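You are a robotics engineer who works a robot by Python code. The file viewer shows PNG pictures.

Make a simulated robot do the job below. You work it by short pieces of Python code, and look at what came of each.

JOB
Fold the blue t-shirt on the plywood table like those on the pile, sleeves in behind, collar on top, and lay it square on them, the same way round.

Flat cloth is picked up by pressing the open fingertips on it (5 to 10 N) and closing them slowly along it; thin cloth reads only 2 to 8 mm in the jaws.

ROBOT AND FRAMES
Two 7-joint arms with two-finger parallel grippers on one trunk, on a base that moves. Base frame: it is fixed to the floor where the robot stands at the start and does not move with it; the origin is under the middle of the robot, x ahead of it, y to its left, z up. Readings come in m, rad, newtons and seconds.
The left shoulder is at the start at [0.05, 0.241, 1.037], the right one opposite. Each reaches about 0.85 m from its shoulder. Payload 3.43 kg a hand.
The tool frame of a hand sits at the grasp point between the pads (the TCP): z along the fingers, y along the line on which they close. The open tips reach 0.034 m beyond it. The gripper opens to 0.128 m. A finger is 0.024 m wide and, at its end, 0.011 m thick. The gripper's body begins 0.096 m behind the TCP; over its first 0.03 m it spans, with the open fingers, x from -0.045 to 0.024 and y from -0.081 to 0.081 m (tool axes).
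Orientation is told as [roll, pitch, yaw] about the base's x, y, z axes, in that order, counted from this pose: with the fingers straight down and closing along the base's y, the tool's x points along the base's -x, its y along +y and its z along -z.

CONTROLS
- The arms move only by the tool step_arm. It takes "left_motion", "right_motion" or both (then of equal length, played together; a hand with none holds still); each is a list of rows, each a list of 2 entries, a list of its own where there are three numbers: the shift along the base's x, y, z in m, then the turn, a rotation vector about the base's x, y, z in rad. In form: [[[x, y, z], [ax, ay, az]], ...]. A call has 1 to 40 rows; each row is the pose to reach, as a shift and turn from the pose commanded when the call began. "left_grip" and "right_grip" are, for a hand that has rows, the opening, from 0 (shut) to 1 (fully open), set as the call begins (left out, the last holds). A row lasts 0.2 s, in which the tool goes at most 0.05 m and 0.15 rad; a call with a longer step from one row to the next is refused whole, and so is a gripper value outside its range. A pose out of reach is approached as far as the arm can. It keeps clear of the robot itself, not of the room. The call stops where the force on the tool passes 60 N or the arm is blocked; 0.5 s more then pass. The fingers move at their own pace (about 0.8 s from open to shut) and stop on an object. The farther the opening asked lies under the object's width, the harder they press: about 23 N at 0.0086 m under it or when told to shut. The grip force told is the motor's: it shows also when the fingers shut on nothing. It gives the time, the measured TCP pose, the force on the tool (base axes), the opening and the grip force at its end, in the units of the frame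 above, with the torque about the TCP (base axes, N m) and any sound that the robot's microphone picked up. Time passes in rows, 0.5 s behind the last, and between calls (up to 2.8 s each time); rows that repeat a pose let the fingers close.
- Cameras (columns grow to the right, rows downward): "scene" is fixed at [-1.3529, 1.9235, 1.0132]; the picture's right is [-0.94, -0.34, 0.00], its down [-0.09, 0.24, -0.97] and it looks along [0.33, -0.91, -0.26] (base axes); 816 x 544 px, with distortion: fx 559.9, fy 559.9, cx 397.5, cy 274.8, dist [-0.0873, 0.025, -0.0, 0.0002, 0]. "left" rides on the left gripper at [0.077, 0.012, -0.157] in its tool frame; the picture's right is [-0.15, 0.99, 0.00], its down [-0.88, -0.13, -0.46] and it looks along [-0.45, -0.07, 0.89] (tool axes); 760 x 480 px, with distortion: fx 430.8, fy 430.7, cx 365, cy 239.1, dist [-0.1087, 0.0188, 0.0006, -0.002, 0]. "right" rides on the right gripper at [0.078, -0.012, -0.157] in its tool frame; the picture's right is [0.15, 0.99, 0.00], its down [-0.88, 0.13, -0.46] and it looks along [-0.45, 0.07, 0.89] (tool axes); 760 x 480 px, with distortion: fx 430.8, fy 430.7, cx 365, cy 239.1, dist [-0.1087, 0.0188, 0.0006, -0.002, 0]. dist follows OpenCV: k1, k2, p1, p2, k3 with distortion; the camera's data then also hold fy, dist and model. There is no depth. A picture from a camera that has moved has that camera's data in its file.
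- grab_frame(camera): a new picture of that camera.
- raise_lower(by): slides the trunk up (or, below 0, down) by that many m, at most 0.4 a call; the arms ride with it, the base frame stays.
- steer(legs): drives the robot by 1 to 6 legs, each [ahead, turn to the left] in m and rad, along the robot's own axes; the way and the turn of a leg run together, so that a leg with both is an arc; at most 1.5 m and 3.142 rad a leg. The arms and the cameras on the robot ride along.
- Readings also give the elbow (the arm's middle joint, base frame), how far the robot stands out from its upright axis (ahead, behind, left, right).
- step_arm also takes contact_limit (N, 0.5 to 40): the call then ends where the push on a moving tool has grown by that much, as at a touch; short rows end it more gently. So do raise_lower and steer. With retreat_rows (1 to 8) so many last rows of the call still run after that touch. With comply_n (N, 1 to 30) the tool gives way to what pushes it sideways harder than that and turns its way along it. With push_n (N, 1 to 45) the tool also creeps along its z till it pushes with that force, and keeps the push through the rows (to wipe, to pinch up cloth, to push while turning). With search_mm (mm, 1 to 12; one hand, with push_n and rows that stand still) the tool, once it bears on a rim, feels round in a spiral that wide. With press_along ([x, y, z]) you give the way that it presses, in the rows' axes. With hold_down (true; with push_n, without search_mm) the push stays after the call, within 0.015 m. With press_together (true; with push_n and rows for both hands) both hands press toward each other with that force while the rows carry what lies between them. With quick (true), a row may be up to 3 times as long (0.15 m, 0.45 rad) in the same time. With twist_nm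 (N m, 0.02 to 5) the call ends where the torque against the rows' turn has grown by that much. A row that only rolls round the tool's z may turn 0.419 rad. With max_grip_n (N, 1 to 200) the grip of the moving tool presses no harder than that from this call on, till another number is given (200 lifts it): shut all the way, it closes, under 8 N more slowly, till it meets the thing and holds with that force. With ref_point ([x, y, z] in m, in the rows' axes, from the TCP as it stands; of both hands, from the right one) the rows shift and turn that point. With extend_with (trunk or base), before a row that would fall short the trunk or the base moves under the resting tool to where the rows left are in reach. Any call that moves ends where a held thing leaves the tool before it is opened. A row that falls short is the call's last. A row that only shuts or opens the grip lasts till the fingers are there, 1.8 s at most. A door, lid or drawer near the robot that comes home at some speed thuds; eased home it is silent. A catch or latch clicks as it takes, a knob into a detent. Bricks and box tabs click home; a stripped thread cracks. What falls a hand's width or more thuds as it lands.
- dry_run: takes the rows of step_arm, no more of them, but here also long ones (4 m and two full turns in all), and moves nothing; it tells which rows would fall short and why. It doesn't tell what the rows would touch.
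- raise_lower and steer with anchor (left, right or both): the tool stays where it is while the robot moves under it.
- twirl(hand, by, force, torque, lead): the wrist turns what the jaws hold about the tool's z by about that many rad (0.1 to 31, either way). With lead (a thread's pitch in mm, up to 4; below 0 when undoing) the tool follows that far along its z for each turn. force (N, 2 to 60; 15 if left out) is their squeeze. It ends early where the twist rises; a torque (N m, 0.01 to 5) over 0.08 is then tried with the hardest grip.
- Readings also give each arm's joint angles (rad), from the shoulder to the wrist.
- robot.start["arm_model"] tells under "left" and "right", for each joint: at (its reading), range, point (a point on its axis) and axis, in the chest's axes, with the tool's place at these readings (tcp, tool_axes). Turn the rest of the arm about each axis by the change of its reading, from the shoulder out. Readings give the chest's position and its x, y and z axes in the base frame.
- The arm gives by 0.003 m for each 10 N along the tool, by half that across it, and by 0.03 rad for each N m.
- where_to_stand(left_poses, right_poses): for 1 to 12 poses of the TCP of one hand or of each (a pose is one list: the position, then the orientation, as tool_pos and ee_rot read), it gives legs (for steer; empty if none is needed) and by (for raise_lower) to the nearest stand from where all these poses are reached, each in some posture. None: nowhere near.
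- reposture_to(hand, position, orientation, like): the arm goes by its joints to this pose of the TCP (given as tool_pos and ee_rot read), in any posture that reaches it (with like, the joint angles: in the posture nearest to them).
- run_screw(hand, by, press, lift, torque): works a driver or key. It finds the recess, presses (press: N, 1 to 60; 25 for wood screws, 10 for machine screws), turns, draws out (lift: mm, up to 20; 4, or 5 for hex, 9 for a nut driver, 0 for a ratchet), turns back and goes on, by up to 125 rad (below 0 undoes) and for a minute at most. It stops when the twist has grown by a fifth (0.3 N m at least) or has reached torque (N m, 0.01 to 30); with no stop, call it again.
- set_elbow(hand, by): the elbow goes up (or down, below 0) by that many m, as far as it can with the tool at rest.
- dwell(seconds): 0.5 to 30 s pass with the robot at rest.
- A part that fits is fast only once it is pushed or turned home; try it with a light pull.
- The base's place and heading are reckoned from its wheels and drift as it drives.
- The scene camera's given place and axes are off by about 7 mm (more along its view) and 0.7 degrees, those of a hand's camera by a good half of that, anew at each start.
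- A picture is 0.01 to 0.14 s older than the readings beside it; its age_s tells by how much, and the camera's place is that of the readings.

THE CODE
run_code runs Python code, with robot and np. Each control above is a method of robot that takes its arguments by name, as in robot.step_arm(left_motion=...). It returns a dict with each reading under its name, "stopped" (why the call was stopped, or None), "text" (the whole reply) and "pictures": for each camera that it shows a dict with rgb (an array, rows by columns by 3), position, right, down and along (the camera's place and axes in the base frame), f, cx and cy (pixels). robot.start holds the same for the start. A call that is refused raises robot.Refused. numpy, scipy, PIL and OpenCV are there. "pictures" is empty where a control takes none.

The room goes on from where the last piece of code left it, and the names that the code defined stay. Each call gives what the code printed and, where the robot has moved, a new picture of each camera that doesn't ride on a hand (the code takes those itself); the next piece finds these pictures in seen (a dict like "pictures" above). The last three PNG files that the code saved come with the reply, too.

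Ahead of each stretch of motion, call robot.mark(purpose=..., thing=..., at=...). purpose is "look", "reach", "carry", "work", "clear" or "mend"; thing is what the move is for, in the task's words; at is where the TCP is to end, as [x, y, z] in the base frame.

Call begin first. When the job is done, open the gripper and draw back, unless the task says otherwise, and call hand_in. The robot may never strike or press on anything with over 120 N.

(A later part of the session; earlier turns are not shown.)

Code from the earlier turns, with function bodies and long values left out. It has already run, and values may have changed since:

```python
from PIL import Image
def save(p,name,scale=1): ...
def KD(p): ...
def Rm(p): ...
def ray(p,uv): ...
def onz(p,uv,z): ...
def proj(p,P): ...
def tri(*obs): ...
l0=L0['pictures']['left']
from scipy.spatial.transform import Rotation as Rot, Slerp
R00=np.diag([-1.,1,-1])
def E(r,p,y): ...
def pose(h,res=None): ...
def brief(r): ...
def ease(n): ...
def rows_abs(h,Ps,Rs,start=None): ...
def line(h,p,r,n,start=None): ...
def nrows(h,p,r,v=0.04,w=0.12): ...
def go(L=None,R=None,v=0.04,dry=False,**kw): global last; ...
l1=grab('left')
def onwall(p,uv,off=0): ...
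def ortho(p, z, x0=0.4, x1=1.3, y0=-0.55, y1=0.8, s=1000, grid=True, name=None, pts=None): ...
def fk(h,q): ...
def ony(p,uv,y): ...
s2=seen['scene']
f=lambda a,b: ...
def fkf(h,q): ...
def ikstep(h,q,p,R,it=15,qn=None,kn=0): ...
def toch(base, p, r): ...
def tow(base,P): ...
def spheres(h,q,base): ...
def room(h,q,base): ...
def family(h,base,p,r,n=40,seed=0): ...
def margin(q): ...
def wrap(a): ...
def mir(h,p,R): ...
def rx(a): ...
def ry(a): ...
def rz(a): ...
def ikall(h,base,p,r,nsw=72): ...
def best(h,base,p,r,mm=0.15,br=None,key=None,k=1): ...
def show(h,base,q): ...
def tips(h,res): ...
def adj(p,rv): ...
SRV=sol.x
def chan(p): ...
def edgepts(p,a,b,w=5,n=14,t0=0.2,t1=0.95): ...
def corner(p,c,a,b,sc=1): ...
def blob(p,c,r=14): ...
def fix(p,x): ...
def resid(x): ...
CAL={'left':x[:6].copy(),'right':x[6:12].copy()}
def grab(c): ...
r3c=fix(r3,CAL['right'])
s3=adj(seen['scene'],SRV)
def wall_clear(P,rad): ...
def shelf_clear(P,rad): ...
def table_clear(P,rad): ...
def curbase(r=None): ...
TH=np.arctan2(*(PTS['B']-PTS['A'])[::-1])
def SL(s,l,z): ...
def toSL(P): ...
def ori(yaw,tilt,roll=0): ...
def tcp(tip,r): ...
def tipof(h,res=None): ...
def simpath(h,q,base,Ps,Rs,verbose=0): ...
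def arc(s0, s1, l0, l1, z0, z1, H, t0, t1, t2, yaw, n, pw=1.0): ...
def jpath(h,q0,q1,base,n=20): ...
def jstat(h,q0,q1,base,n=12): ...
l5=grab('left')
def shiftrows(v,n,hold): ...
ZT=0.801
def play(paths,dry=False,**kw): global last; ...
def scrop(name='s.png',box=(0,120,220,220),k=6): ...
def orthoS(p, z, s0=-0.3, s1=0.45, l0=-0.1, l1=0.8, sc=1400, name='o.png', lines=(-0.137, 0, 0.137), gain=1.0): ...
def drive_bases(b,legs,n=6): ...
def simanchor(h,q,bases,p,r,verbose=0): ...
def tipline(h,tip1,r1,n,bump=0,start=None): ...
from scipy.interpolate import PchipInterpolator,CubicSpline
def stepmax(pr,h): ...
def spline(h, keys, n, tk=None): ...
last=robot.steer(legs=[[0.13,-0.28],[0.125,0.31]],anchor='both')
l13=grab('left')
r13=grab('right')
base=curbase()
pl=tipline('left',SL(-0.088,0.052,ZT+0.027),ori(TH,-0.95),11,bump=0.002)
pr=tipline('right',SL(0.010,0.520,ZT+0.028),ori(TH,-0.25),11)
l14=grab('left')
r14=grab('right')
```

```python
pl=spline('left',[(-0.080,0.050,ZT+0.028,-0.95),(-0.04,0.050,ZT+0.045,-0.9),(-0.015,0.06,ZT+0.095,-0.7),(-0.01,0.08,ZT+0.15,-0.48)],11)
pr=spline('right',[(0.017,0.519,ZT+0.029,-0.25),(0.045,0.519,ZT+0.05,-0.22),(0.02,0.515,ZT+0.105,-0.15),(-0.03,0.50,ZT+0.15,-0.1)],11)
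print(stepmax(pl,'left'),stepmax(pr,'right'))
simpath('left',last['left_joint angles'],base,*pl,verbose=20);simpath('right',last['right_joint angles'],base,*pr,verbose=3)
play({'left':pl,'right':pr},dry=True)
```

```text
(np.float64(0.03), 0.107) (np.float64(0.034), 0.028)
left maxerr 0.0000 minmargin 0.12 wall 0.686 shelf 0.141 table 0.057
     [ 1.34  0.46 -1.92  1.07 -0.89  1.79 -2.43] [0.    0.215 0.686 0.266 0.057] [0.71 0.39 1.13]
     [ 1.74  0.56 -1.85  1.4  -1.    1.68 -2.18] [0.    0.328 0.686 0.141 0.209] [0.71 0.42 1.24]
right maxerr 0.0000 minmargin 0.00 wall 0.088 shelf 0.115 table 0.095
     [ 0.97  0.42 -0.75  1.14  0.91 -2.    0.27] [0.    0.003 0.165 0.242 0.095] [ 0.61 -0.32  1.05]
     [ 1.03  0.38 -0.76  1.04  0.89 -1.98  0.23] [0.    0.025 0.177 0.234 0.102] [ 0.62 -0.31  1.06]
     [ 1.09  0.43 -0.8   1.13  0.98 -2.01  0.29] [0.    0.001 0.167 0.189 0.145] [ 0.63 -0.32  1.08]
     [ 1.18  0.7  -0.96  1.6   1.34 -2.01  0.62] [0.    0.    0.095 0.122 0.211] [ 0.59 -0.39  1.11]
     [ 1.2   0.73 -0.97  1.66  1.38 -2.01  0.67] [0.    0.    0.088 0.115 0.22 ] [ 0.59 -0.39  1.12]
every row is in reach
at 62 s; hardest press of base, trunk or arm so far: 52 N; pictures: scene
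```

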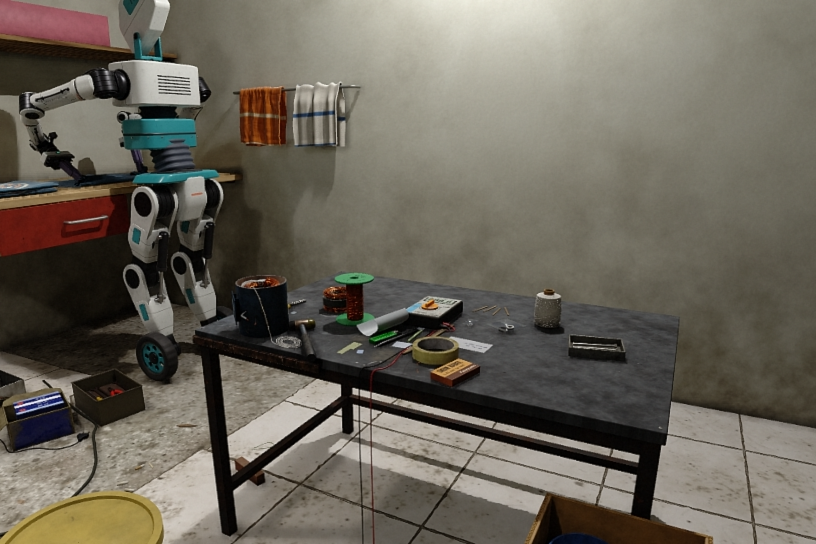

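```python
robot.mark(purpose='clear',thing='near side of the blue t-shirt',at=list(map(float,pl[0][-1])))
play({'left':pl,'right':pr},left_grip=0.3,right_grip=0.3)
l15=grab('left');r15=grab('right');save(l15,'l.png',1.4)
orthoS(l15,ZT+0.004,s0=-0.25,s1=0.2,l0=-0.15,l1=0.5,sc=2000,gain=1.6,name='o1.png')
orthoS(r15,ZT+0.004,s0=-0.25,s1=0.25,l0=0.1,l1=0.8,sc=1800,gain=1.6,name='o2.png')
```

```text
t 65.3 stopped None
  left [0.7993 0.1922 0.9813] [-0.002  0.483  0.061] F [-0.8, 3.2, -1.5] gap 0.0384 gf 0.1 elb [0.711, 0.421, 1.236]
  right [ 0.7916 -0.2292  0.9851] [0.004 0.103 0.063] F [0.1, -1.0, -0.8] gap 0.0388 gf 0.0 elb [0.583, -0.4111, 1.169]
   left joints allow a turn about the tool's z of: [0.873, -5.411] | right joints allow a turn about the tool's z of: [2.269, -3.665] | trunk travel left (down, up): [-0.369, 0.032] | robot x, y, heading: [0.3496, 0.0672, -0.098] | stands out: [0.6, 0.28, 0.46, 0.52] | chest position: [0.354, 0.0674, 1.1975] | hardest press of base, trunk or arm so far: 52 N | stops so far: 2
   left tip [-0.0099  0.0802] 0.9512 [1.733, 0.55, -1.848, 1.398, -1.002, 1.682, -2.18]
   right tip [-0.0301  0.5002] 0.9513 [1.421, 0.82, -1.293, 1.67, 1.553, -1.826, 0.684]
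at 65 s; hardest press of base, trunk or arm so far: 52 N; pictures: scene, l.png, o1.png, o2.png
```

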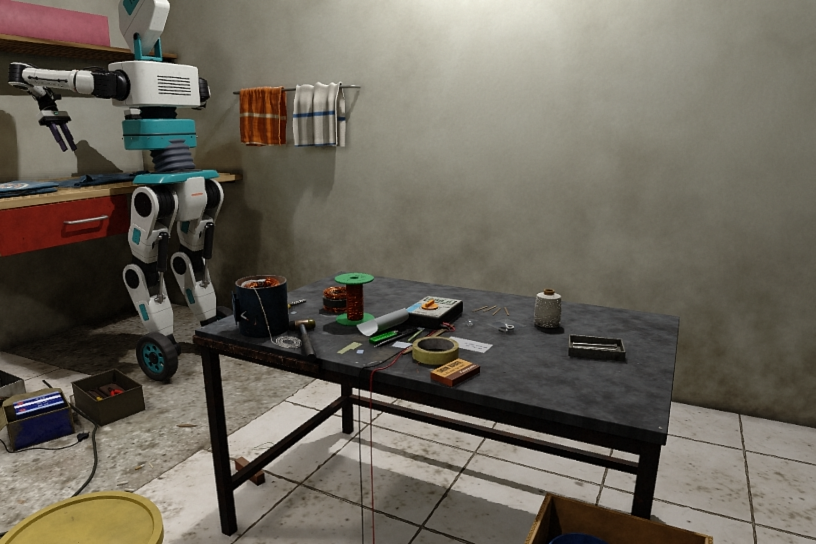

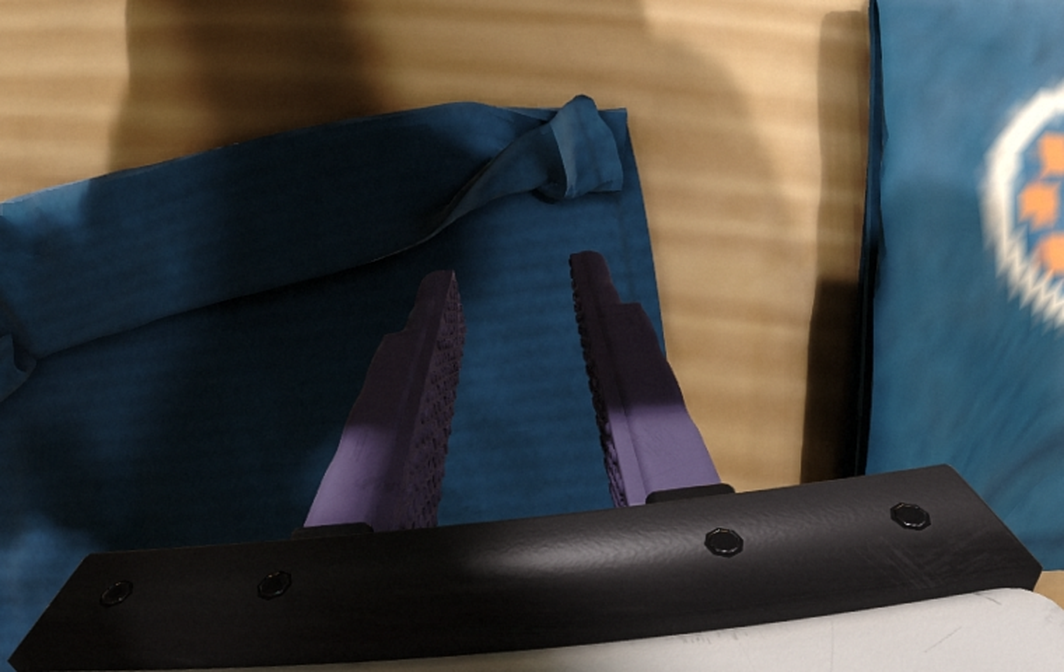

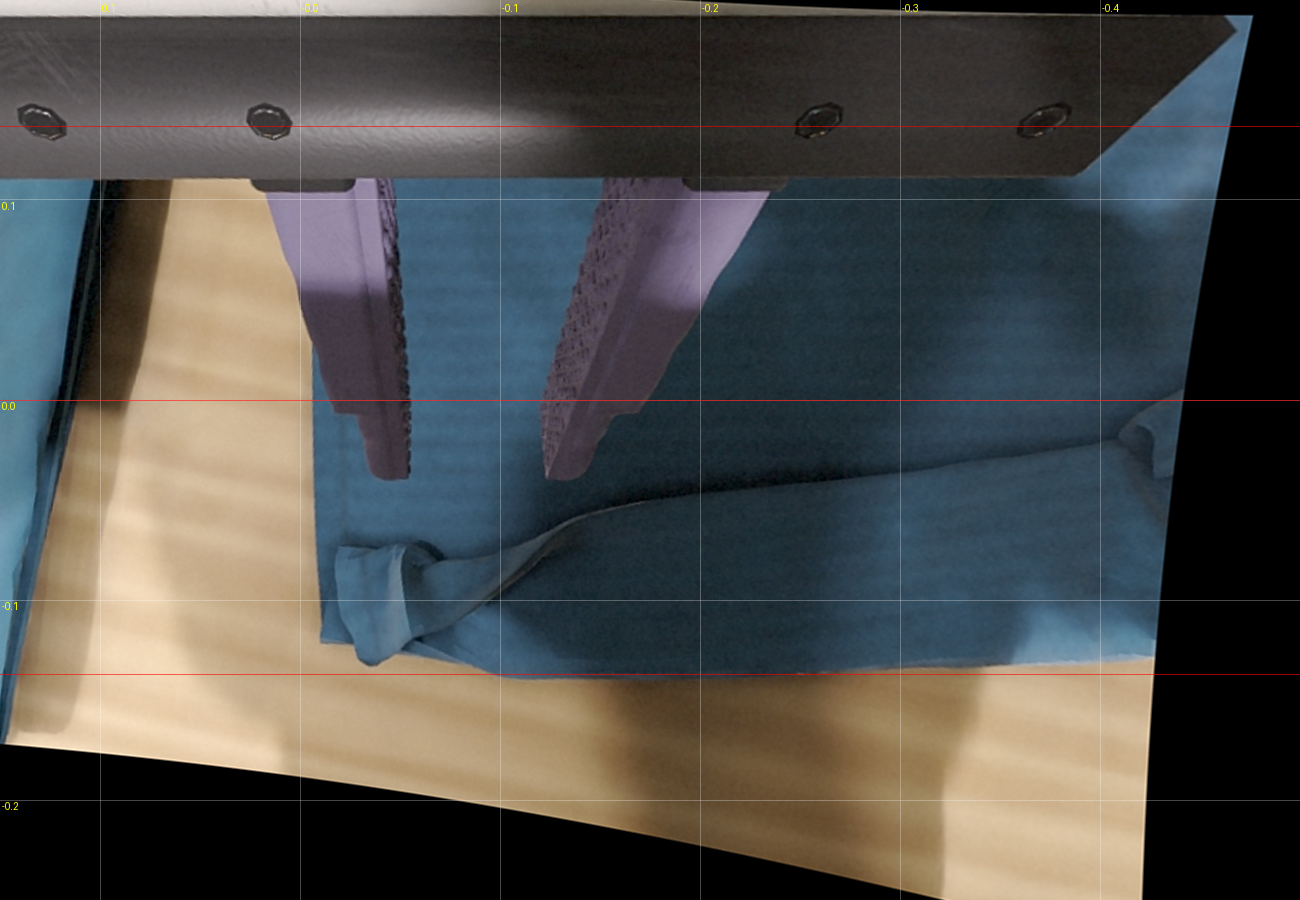

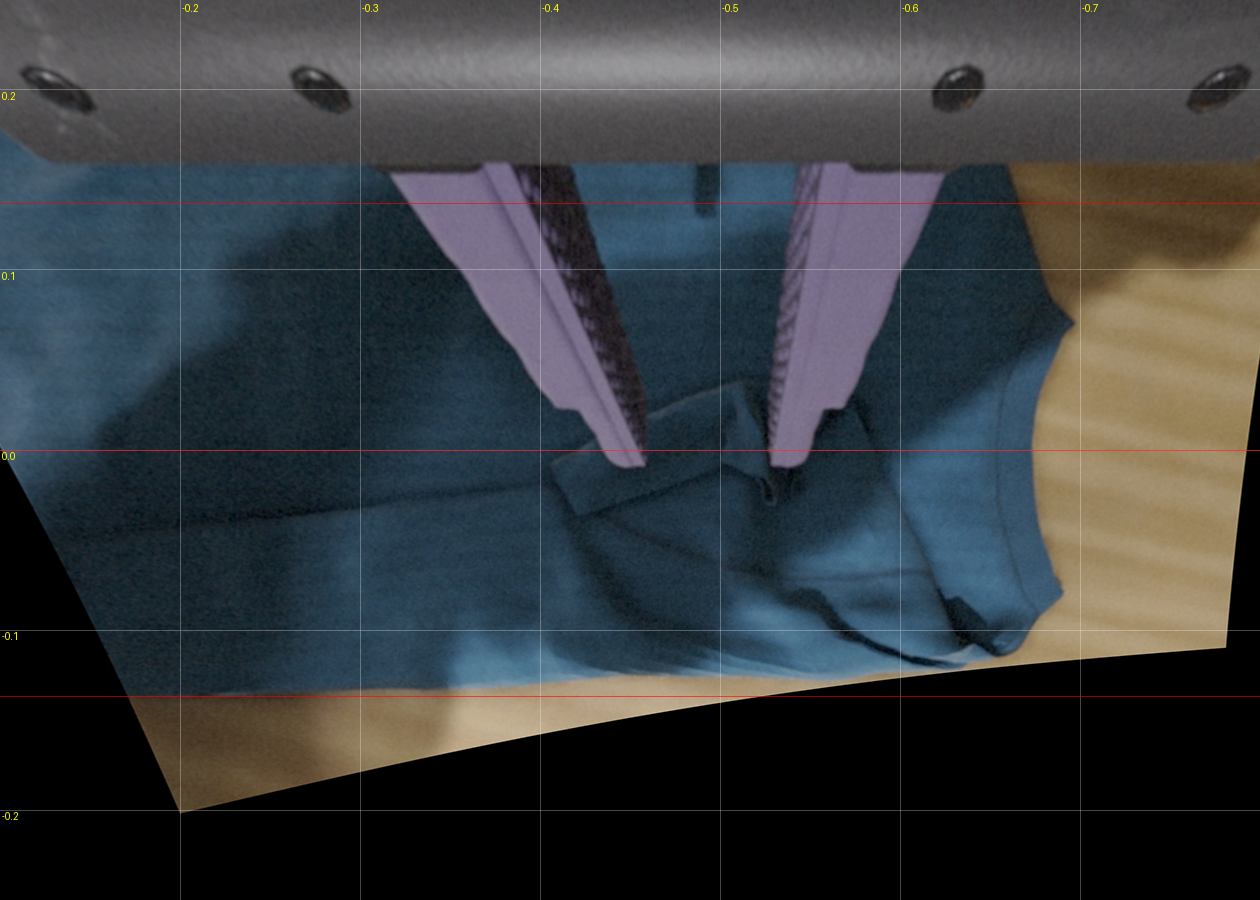

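```python
def zoom(p,box,k,name,gain=1.8):
    a=(255*(np.asarray(p['rgb'])/255.)**(1/gain)).astype(np.uint8)[box[1]:box[3],box[0]:box[2]]
    Image.fromarray(a).resize((int(a.shape[1]*k),int(a.shape[0]*k)),Image.LANCZOS).save(name)
zoom(l15,(280,40,490,190),6,'l.png');zoom(r15,(100,0,520,220),3.2,'r.png',2.0)
scrop('s.png',box=(30,155,150,200),k=11)
```

```text
at 65 s; hardest press of base, trunk or arm so far: 52 N; pictures: l.png, r.png, s.png
```

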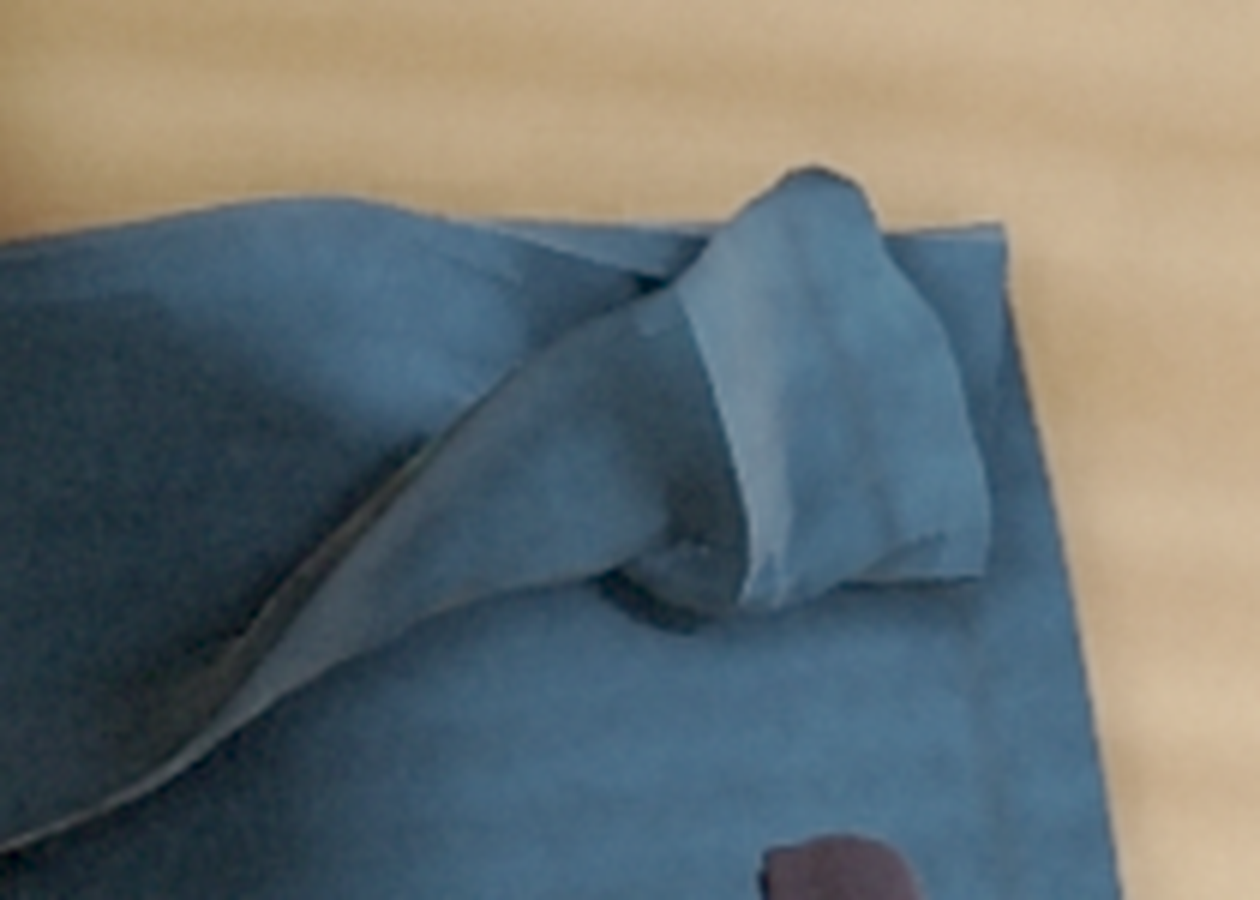

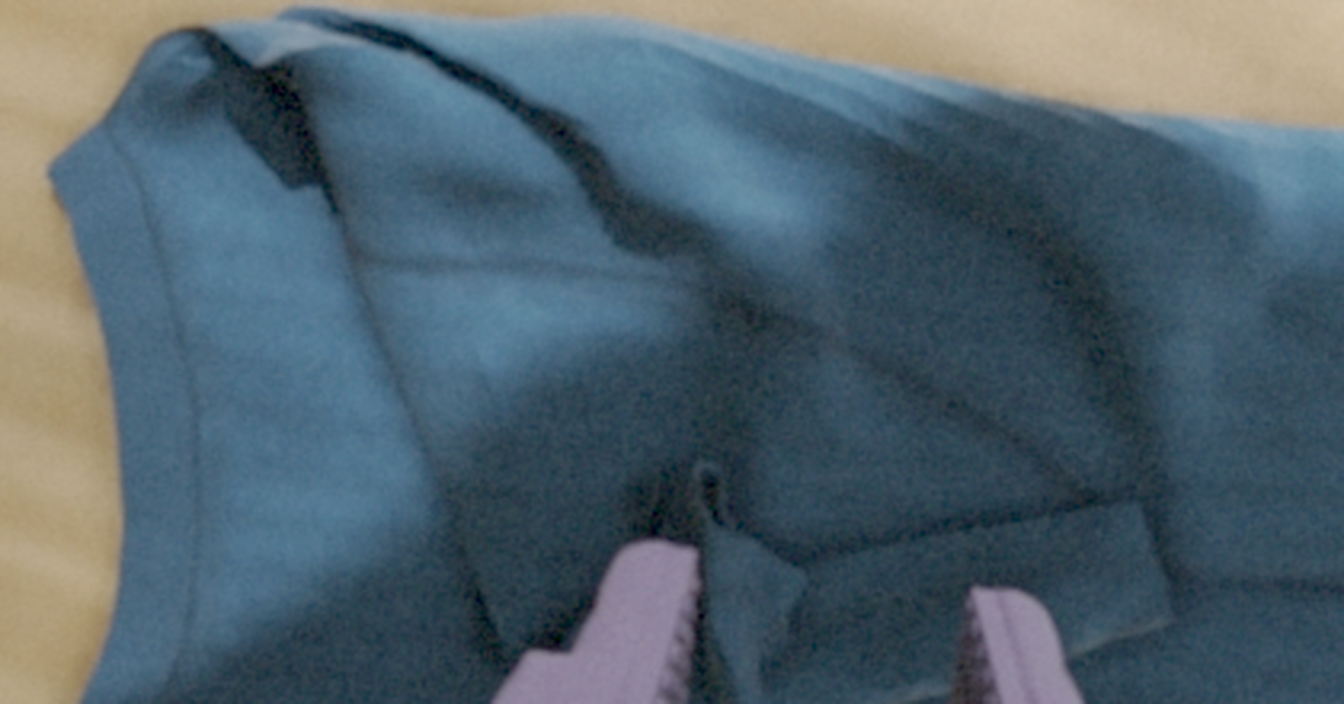

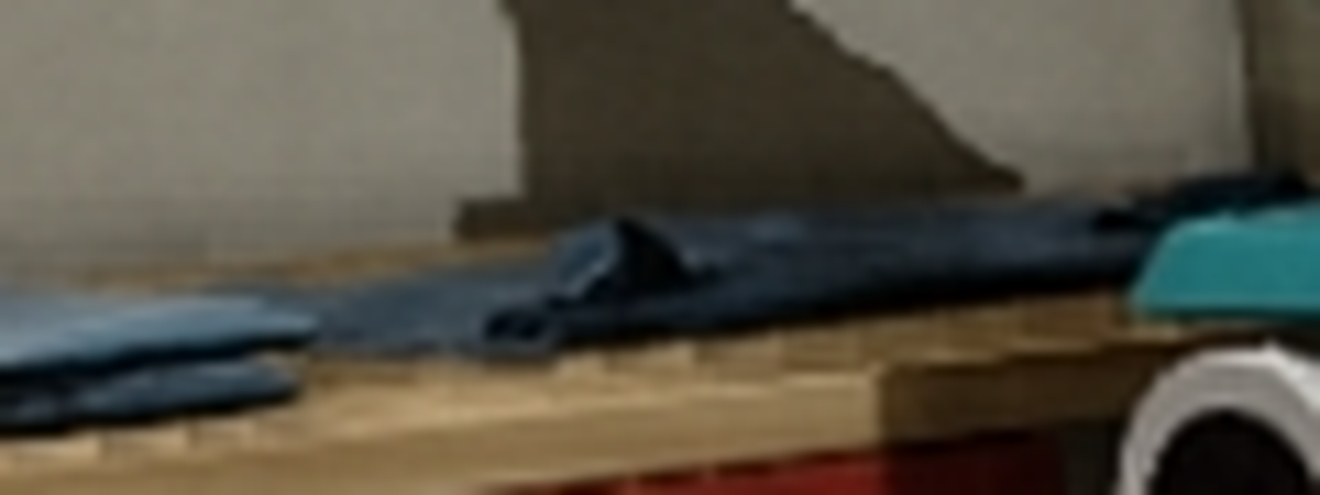

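```python
s4=adj(robot.grab_frame(camera='scene')['pictures']['scene'],SRV)
l0c=fix(l0,CAL['left']);l1c=fix(l1,CAL['left'])
print('post2',tri((l5,np.array([970,60])/1.4),(l1c,np.array([1004,352])/1.6),(l0c,np.array([973,368])/1.5),(r3c,np.array([1020,297])/1.6)))
print('post1',tri((l5,np.array([665,27])/1.4),(r3c,np.array([890,258])/1.6)))
print('drawer corner',tri((l0c,np.array([662,334])/1.5),(l1c,np.array([672,318])/1.6),(r3c,np.array([762,210])/1.6)))
print('table edge',onz(l5,np.array([[10,103],[400,98],[900,122]])/1.4,0.80),onz(l14,np.array([[10,57],[500,18],[1000,22]])/1.4,0.80))
Image.fromarray(np.hstack([s2['rgb'][130:400,150:320],s3['rgb'][130:400,120:290],s4['rgb'][130:400,90:260]])).resize((510*3,270*3),Image.LANCZOS).save('s.png')
zoom(l5,(200,0,760,120),2.5,'l.png',1.3)
```

```text
post2 (array([0.5451, 0.4619, 0.6788]), [0.0014, 0.0007, 0.0003, 0.001])
post1 (array([0.5214, 0.2953, 0.6869]), [0.0012, 0.0012])
drawer corner (array([0.5054, 0.173 , 0.604 ]), [0.001, 0.0008, 0.0016])
table edge [[0.4899 0.0705 0.8   ]
 [0.5039 0.1892 0.8   ]
 [0.5223 0.3467 0.8   ]] [[ 0.4718 -0.123   0.8   ]
 [ 0.5144  0.2086  0.8   ]
 [ 0.5462  0.4681  0.8   ]]
at 65 s; hardest press of base, trunk or arm so far: 52 N; pictures: s.png, l.png
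```

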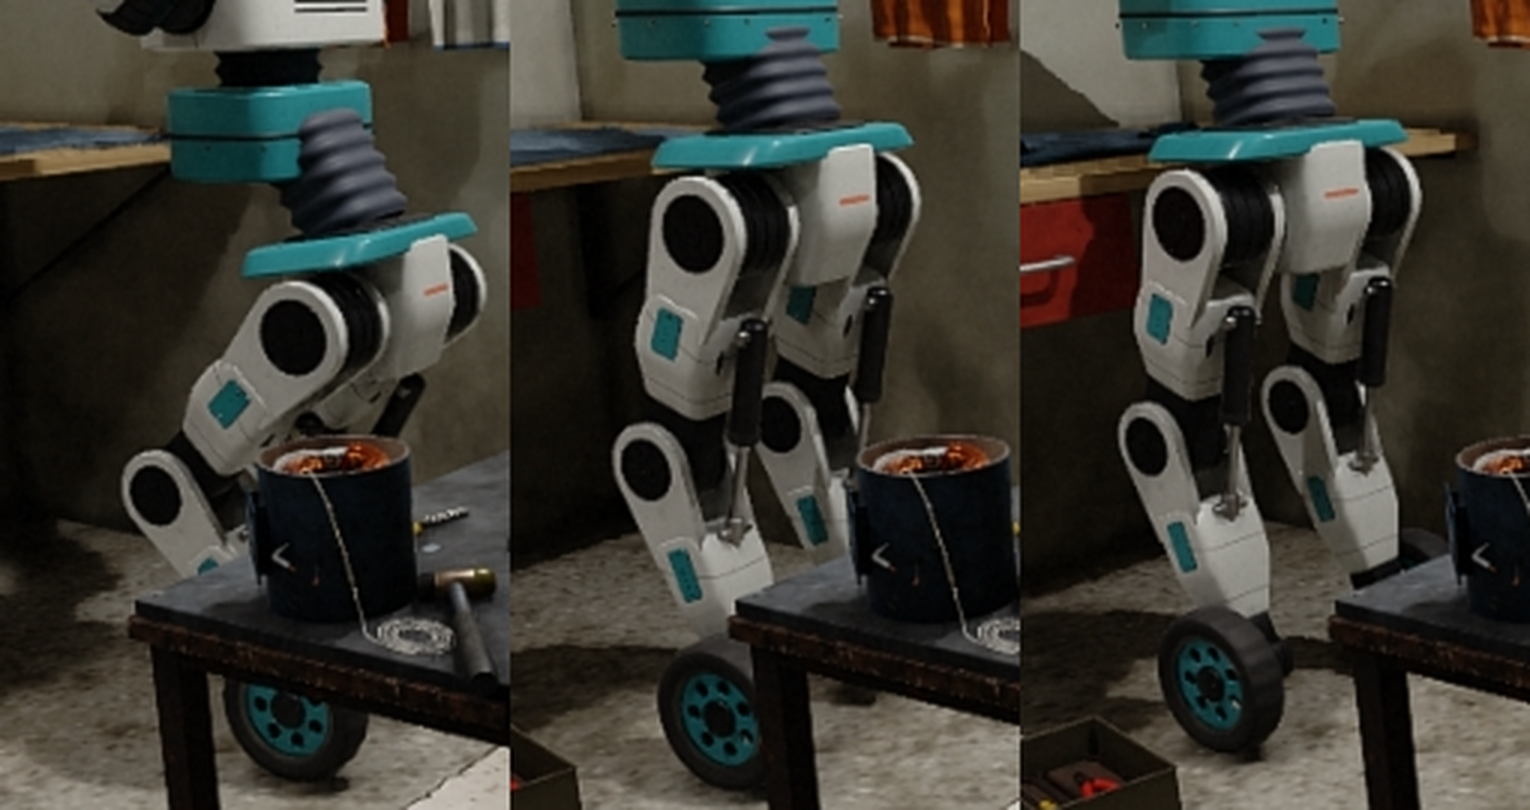

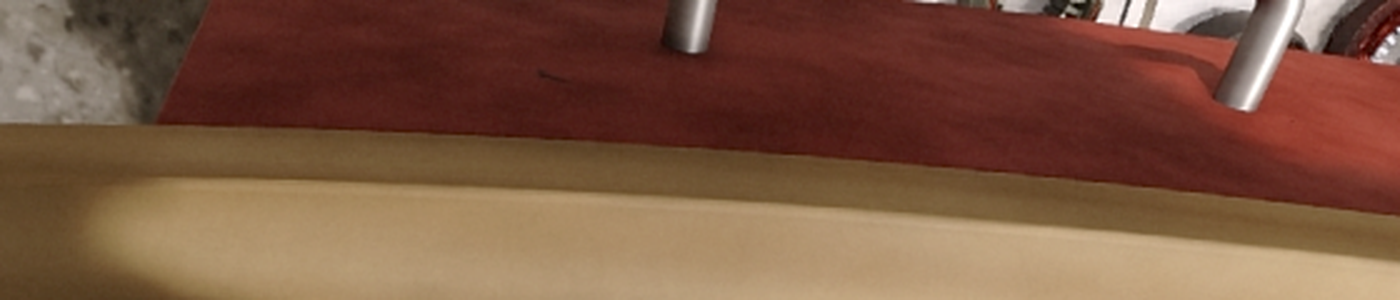

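```python
def table_clear(P,rad):
    return np.hypot(max(0,0.485+0.127*P[1]-P[0]),max(0,P[2]-0.803))-rad
def keypath(keys,n,tk=None):
    K=np.array([list(k_)+[TH]*(5-len(k_)) for k_ in keys]);tt=np.linspace(0,1,len(K)) if tk is None else tk
    c=CubicSpline(tt,K,bc_type='clamped');Ps=[];Rs=[]
    for u in np.arange(1,n+1)/n:
        s,l,z,t,y=c(u);r=ori(y,t);Ps.append(tcp(SL(s,l,z),r));Rs.append(r)
    return Ps,Rs
b0=curbase()
for hd,cz,t0 in((-0.02,1.197,0.85),(-0.02,1.13,0.75),(0.12,1.11,0.62),(0.12,1.14,0.66)):
    b=(b0[0],b0[1],hd,cz);print('---',np.round(b,3),t0)
    p,r=pose('right');pc,Rc=toch(b0,p,r);p1=tow(b,pc);r1=Rot.from_matrix(rz(hd)@Rc@R00)
    rG=ori(TH,t0);q=simpath('right',last['right_joint angles'],b,*tipline('right',SL(0.345,0.515,ZT+0.008),rG,15,bump=0.03,start=(p1,r1)))[-1];print('    ',q.round(2))
    simpath('right',q,b,*keypath([(0.345,0.50,ZT+0.008,t0),(0.27,0.51,ZT+0.095,t0+0.05),(0.155,0.52,ZT+0.125,0.85),(0.065,0.52,ZT+0.085,0.9),(0.005,0.52,ZT+0.03,0.9)],16),verbose=8)
```

```text
--- [ 0.354  0.067 -0.02   1.197] 0.85
right maxerr 0.0000 minmargin 0.21 wall 0.097 shelf 0.114 table 0.043
     [ 1.15  0.3  -1.27  0.47  1.1  -0.44  0.17]
right maxerr 0.0000 minmargin 0.28 wall -0.040 shelf 0.232 table 0.052
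     [ 1.15  0.37 -1.34  0.65  0.95 -0.48  0.42] [0.    0.615 0.2   0.274 0.052] [ 0.67 -0.27  1.08]
     [ 1.08  1.15 -1.31  1.98  0.61 -0.9   1.02] [0.    0.537 0.023 0.249 0.155] [ 0.52 -0.45  1.13]
     [ 0.68  1.35 -1.41  2.23 -0.08 -0.82  1.54] [ 0.     0.28  -0.04   0.364  0.061] [ 0.45 -0.47  1.13]
--- [ 0.354  0.067 -0.02   1.13 ] 0.75
right maxerr 0.0000 minmargin 0.20 wall 0.098 shelf 0.176 table 0.050
     [ 1.27  0.35 -1.25  0.57  1.11 -0.71  0.19]
right maxerr 0.0000 minmargin 0.14 wall -0.054 shelf 0.225 table 0.059
     [ 1.28  0.39 -1.29  0.71  1.05 -0.74  0.32] [0.    0.678 0.199 0.295 0.059] [ 0.68 -0.28  1.05]
     [ 1.22  1.18 -1.27  2.03  0.78 -1.01  0.94] [0.    0.482 0.018 0.252 0.154] [ 0.52 -0.46  1.09]
     [ 0.87  1.46 -1.41  2.38  0.17 -0.86  1.4 ] [ 0.     0.136 -0.054  0.394  0.061] [ 0.44 -0.48  1.1 ]
--- [0.354 0.067 0.12  1.11 ] 0.62
right maxerr 0.0000 minmargin 0.20 wall 0.145 shelf 0.192 table 0.058
     [ 1.31  0.58 -1.25  0.73  1.16 -0.92  0.24]
right maxerr 0.0000 minmargin 0.02 wall -0.042 shelf 0.212 table 0.061
     [ 1.32  0.6  -1.27  0.83  1.12 -0.95  0.33] [0.    0.8   0.206 0.284 0.067] [ 0.71 -0.29  1.05]
     [ 1.21  1.44 -1.24  2.16  0.81 -0.99  1.  ] [0.    0.35  0.013 0.255 0.153] [ 0.53 -0.46  1.09]
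     [ 0.96  1.72 -1.54  2.5   0.12 -0.82  1.53] [ 0.     0.017 -0.042  0.369  0.061] [ 0.45 -0.48  1.13]
--- [0.354 0.067 0.12  1.14 ] 0.66
right maxerr 0.0000 minmargin 0.20 wall 0.143 shelf 0.167 table 0.055
     [ 1.25  0.59 -1.26  0.76  1.12 -0.82  0.28]
right maxerr 0.0000 minmargin 0.07 wall -0.026 shelf 0.216 table 0.061
     [ 1.25  0.62 -1.28  0.86  1.08 -0.85  0.37] [0.    0.827 0.2   0.273 0.064] [ 0.7  -0.3   1.06]
     [ 1.13  1.43 -1.26  2.15  0.72 -0.94  1.05] [0.    0.363 0.014 0.254 0.153] [ 0.53 -0.46  1.12]
     [ 0.85  1.66 -1.55  2.44 -0.04 -0.83  1.64] [ 0.     0.074 -0.026  0.345  0.061] [ 0.46 -0.48  1.15]
at 65 s; hardest press of base, trunk or arm so far: 52 N; pictures: none, as the robot has not moved
```

```python
robot.mark(purpose='reach',thing='far side of the blue t-shirt (stand square to it)',at=list(map(float,last['right_tool_pos'])))
last=robot.steer(legs=[[-0.003,0.085]]);brief(last)
base=curbase()
t=toSL(tipof('left'))[0];print(t)
pl=spline('left',[(-0.125,0.05,ZT+0.11,-0.2),(-0.165,0.047,ZT+0.045,-0.1)],9)
simpath('left',last['left_joint angles'],base,*pl,verbose=4)
robot.mark(purpose='mend',thing='turned-back hem corner of the blue t-shirt',at=list(map(float,pl[0][-1])))
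if last['stopped'] is None:
    play({'left':pl},left_grip=0.1)
l16=grab('left');zoom(l16,(150,60,600,380),2.6,'l.png')
orthoS(l16,ZT+0.004,s0=-0.25,s1=0.1,l0=-0.15,l1=0.3,sc=2400,gain=1.6,name='o1.png')
```

```text
t 66.5 stopped None
  left [0.7851 0.2291 0.981 ] [-0.002  0.485  0.145] F [-1.6, 1.8, -1.2] gap 0.0384 gf 0.0 elb [0.678, 0.45, 1.236]
  right [ 0.8124 -0.1912  0.985 ] [0.003 0.101 0.145] F [0.2, -1.0, -2.0] gap 0.0388 gf 0.0 elb [0.619, -0.391, 1.169]
   trunk travel left (down, up): [-0.369, 0.032] | robot x, y, heading: [0.3495, 0.0675, -0.016] | stands out: [0.6, 0.28, 0.46, 0.52] | chest position: [0.3514, 0.0675, 1.1975] | hardest press of base, trunk or arm so far: 52 N | stops so far: 2
[-0.0219  0.0439]
left maxerr 0.0000 minmargin 0.18 wall 0.649 shelf 0.144 table 0.112
     [ 1.74  0.58 -1.85  1.47 -1.02  1.65 -2.15] [0.    0.356 0.689 0.144 0.205] [0.67 0.46 1.24]
     [ 1.81  0.74 -1.94  2.2  -1.37  1.32 -1.7 ] [0.    0.311 0.668 0.249 0.166] [0.64 0.5  1.25]
     [ 1.71  0.73 -2.06  2.33 -1.66  1.21 -1.49] [0.    0.181 0.649 0.269 0.112] [0.65 0.5  1.22]
     [ 1.71  0.73 -2.06  2.33 -1.66  1.21 -1.49] [0.    0.181 0.649 0.269 0.112] [0.65 0.5  1.22]
t 68.8 stopped None
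  left [0.6298 0.2156 0.8799] [-0.002  0.1    0.059] F [-0.2, 0.7, -1.1] gap 0.0123 gf 0.1 elb [0.648, 0.5, 1.218]
  right [ 0.8123 -0.1911  0.985 ] [0.003 0.101 0.147] F [-0.8, 0.2, 0.3] gap 0.0388 gf 0.0 elb [0.619, -0.391, 1.169]
   left joints allow a turn about the tool's z of: [1.396, -4.538] | trunk travel left (down, up): [-0.369, 0.032] | robot x, y, heading: [0.3495, 0.0675, -0.016] | stands out: [0.54, 0.28, 0.5, 0.52] | chest position: [0.3513, 0.0676, 1.1983] | hardest press of base, trunk or arm so far: 52 N | stops so far: 2
   left tip [-0.1653  0.0468] 0.8461 [1.688, 0.737, -2.033, 2.33, -1.672, 1.223, -1.496]
at 69 s; hardest press of base, trunk or arm so far: 52 N; pictures: scene, l.png, o1.png
```

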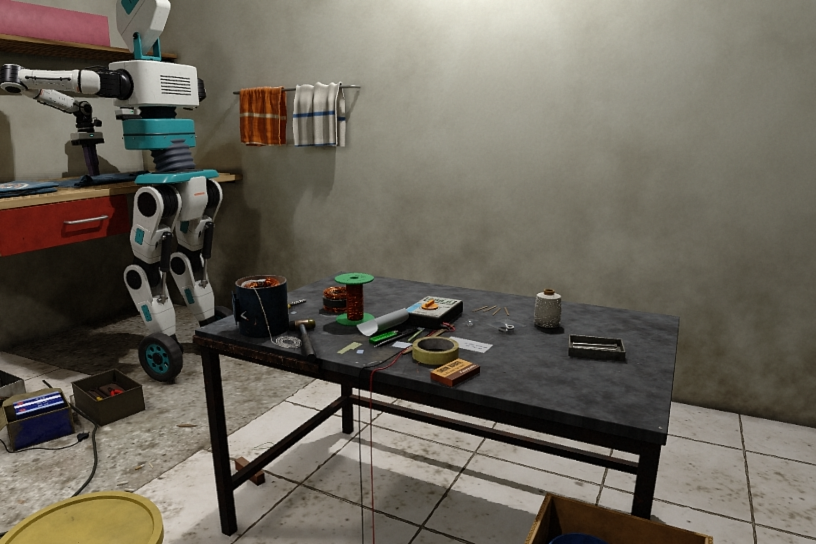

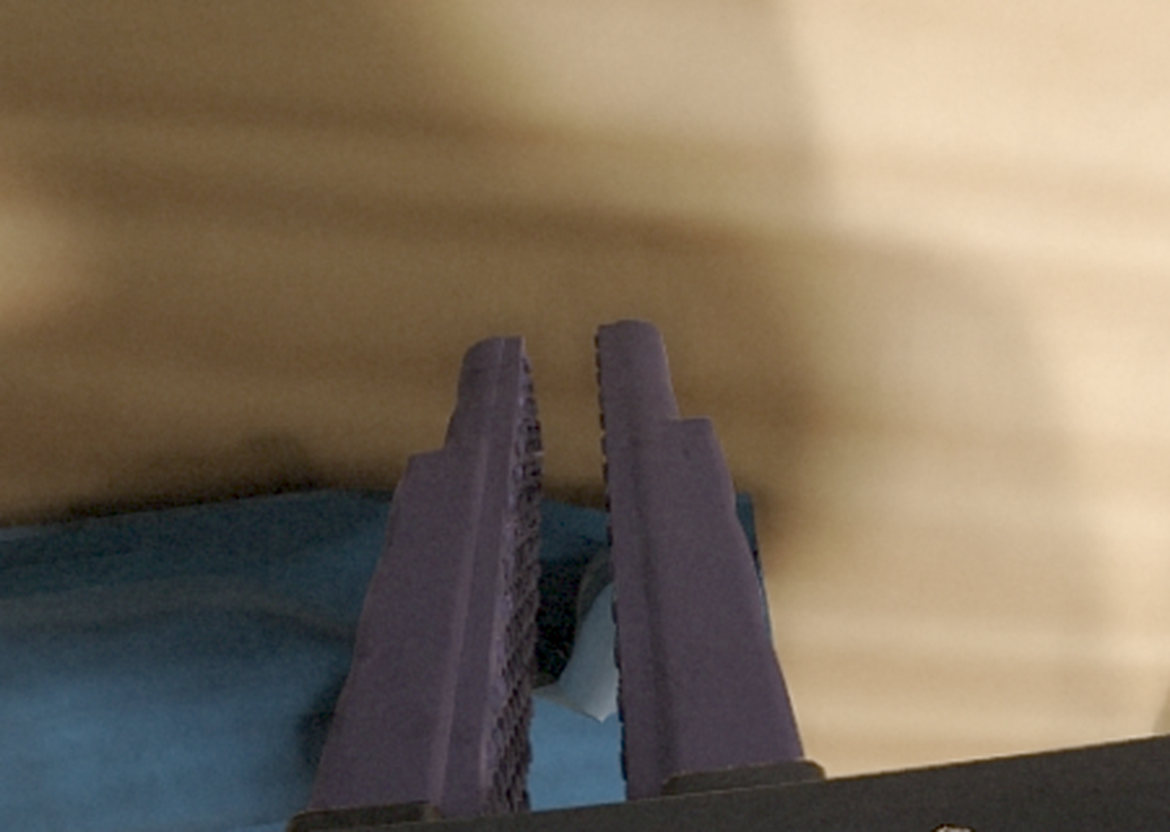

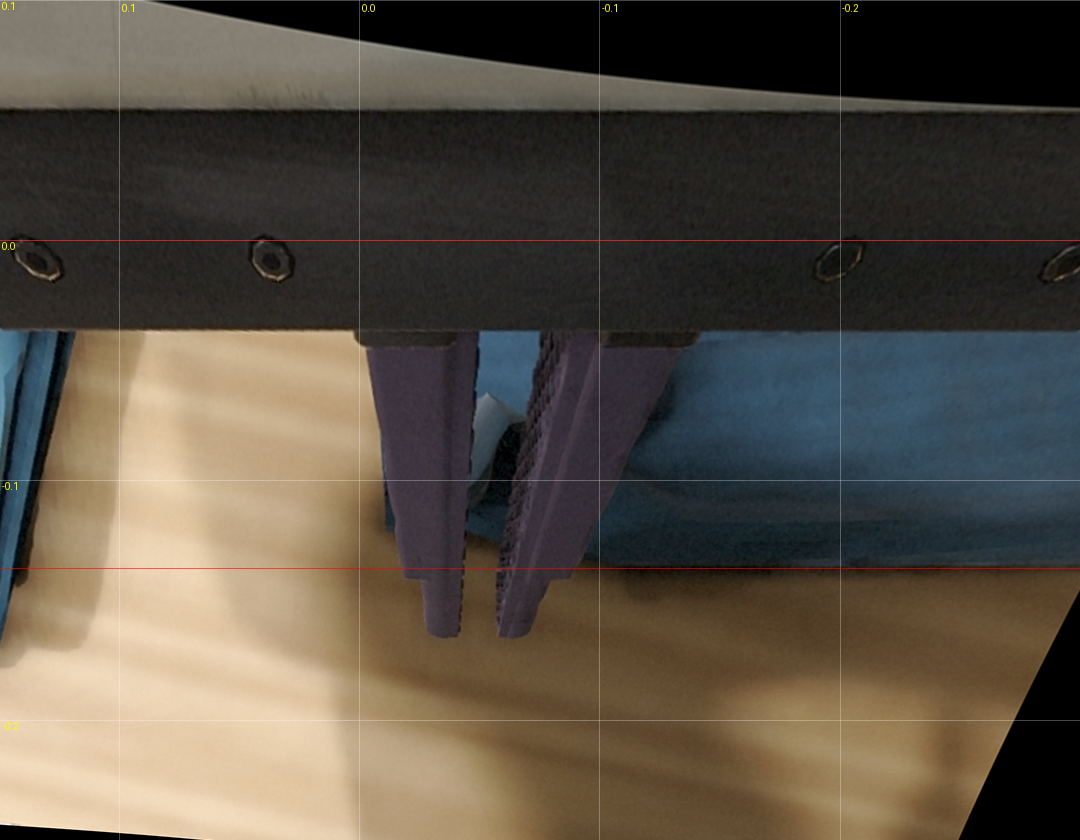

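```python
for uv in([404.2,140],[392.5,88.3]):
    X,e=tri((l16,[380.8,336.9]),(l15,uv));print(toSL(X),X[2]-ZT,e)
pl=spline('left',[(-0.150,0.047,ZT+0.022,-0.05),(-0.118,0.047,ZT+0.021,0.0),(-0.085,0.047,ZT+0.029,0.0),(-0.055,0.046,ZT+0.024,0.0),(-0.032,0.045,ZT+0.014,0.0)],12)
play({'left':pl})
l17=grab('left');zoom(l17,(150,0,600,380),2.4,'l.png');scrop('s.png',box=(30,155,150,200),k=11)
orthoS(l17,ZT+0.004,s0=-0.2,s1=0.1,l0=-0.15,l1=0.3,sc=2400,gain=1.6,name='o1.png')
```

```text
[[-0.0711  0.0524]] 0.014539534506154084 [0.0, 0.0]
[[-0.0994  0.0536]] 0.055066906252942416 [0.0042, 0.0042]
t 71.6 stopped None
  left [0.7595 0.2246 0.8491] [ 0.003 -0.002  0.058] F [-0.1, 0.5, -1.3] gap 0.0123 gf 0.2 elb [0.663, 0.48, 1.209]
  right [ 0.8122 -0.1912  0.9853] [0.003 0.101 0.145] F [0.3, -2.2, -0.3] gap 0.0388 gf 0.1 elb [0.62, -0.39, 1.167]
   left joints allow a turn about the tool's z of: [1.222, -4.887] | trunk travel left (down, up): [-0.369, 0.032] | robot x, y, heading: [0.3495, 0.0675, -0.016] | stands out: [0.54, 0.28, 0.48, 0.52] | chest position: [0.3511, 0.0676, 1.1937] | hardest press of base, trunk or arm so far: 52 N | stops so far: 2
   left tip [-0.0318  0.0453] 0.8151 [1.669, 0.656, -2.053, 1.929, -1.651, 1.152, -1.799]
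at 72 s; hardest press of base, trunk or arm so far: 52 N; pictures: scene, l.png, s.png, o1.png
```

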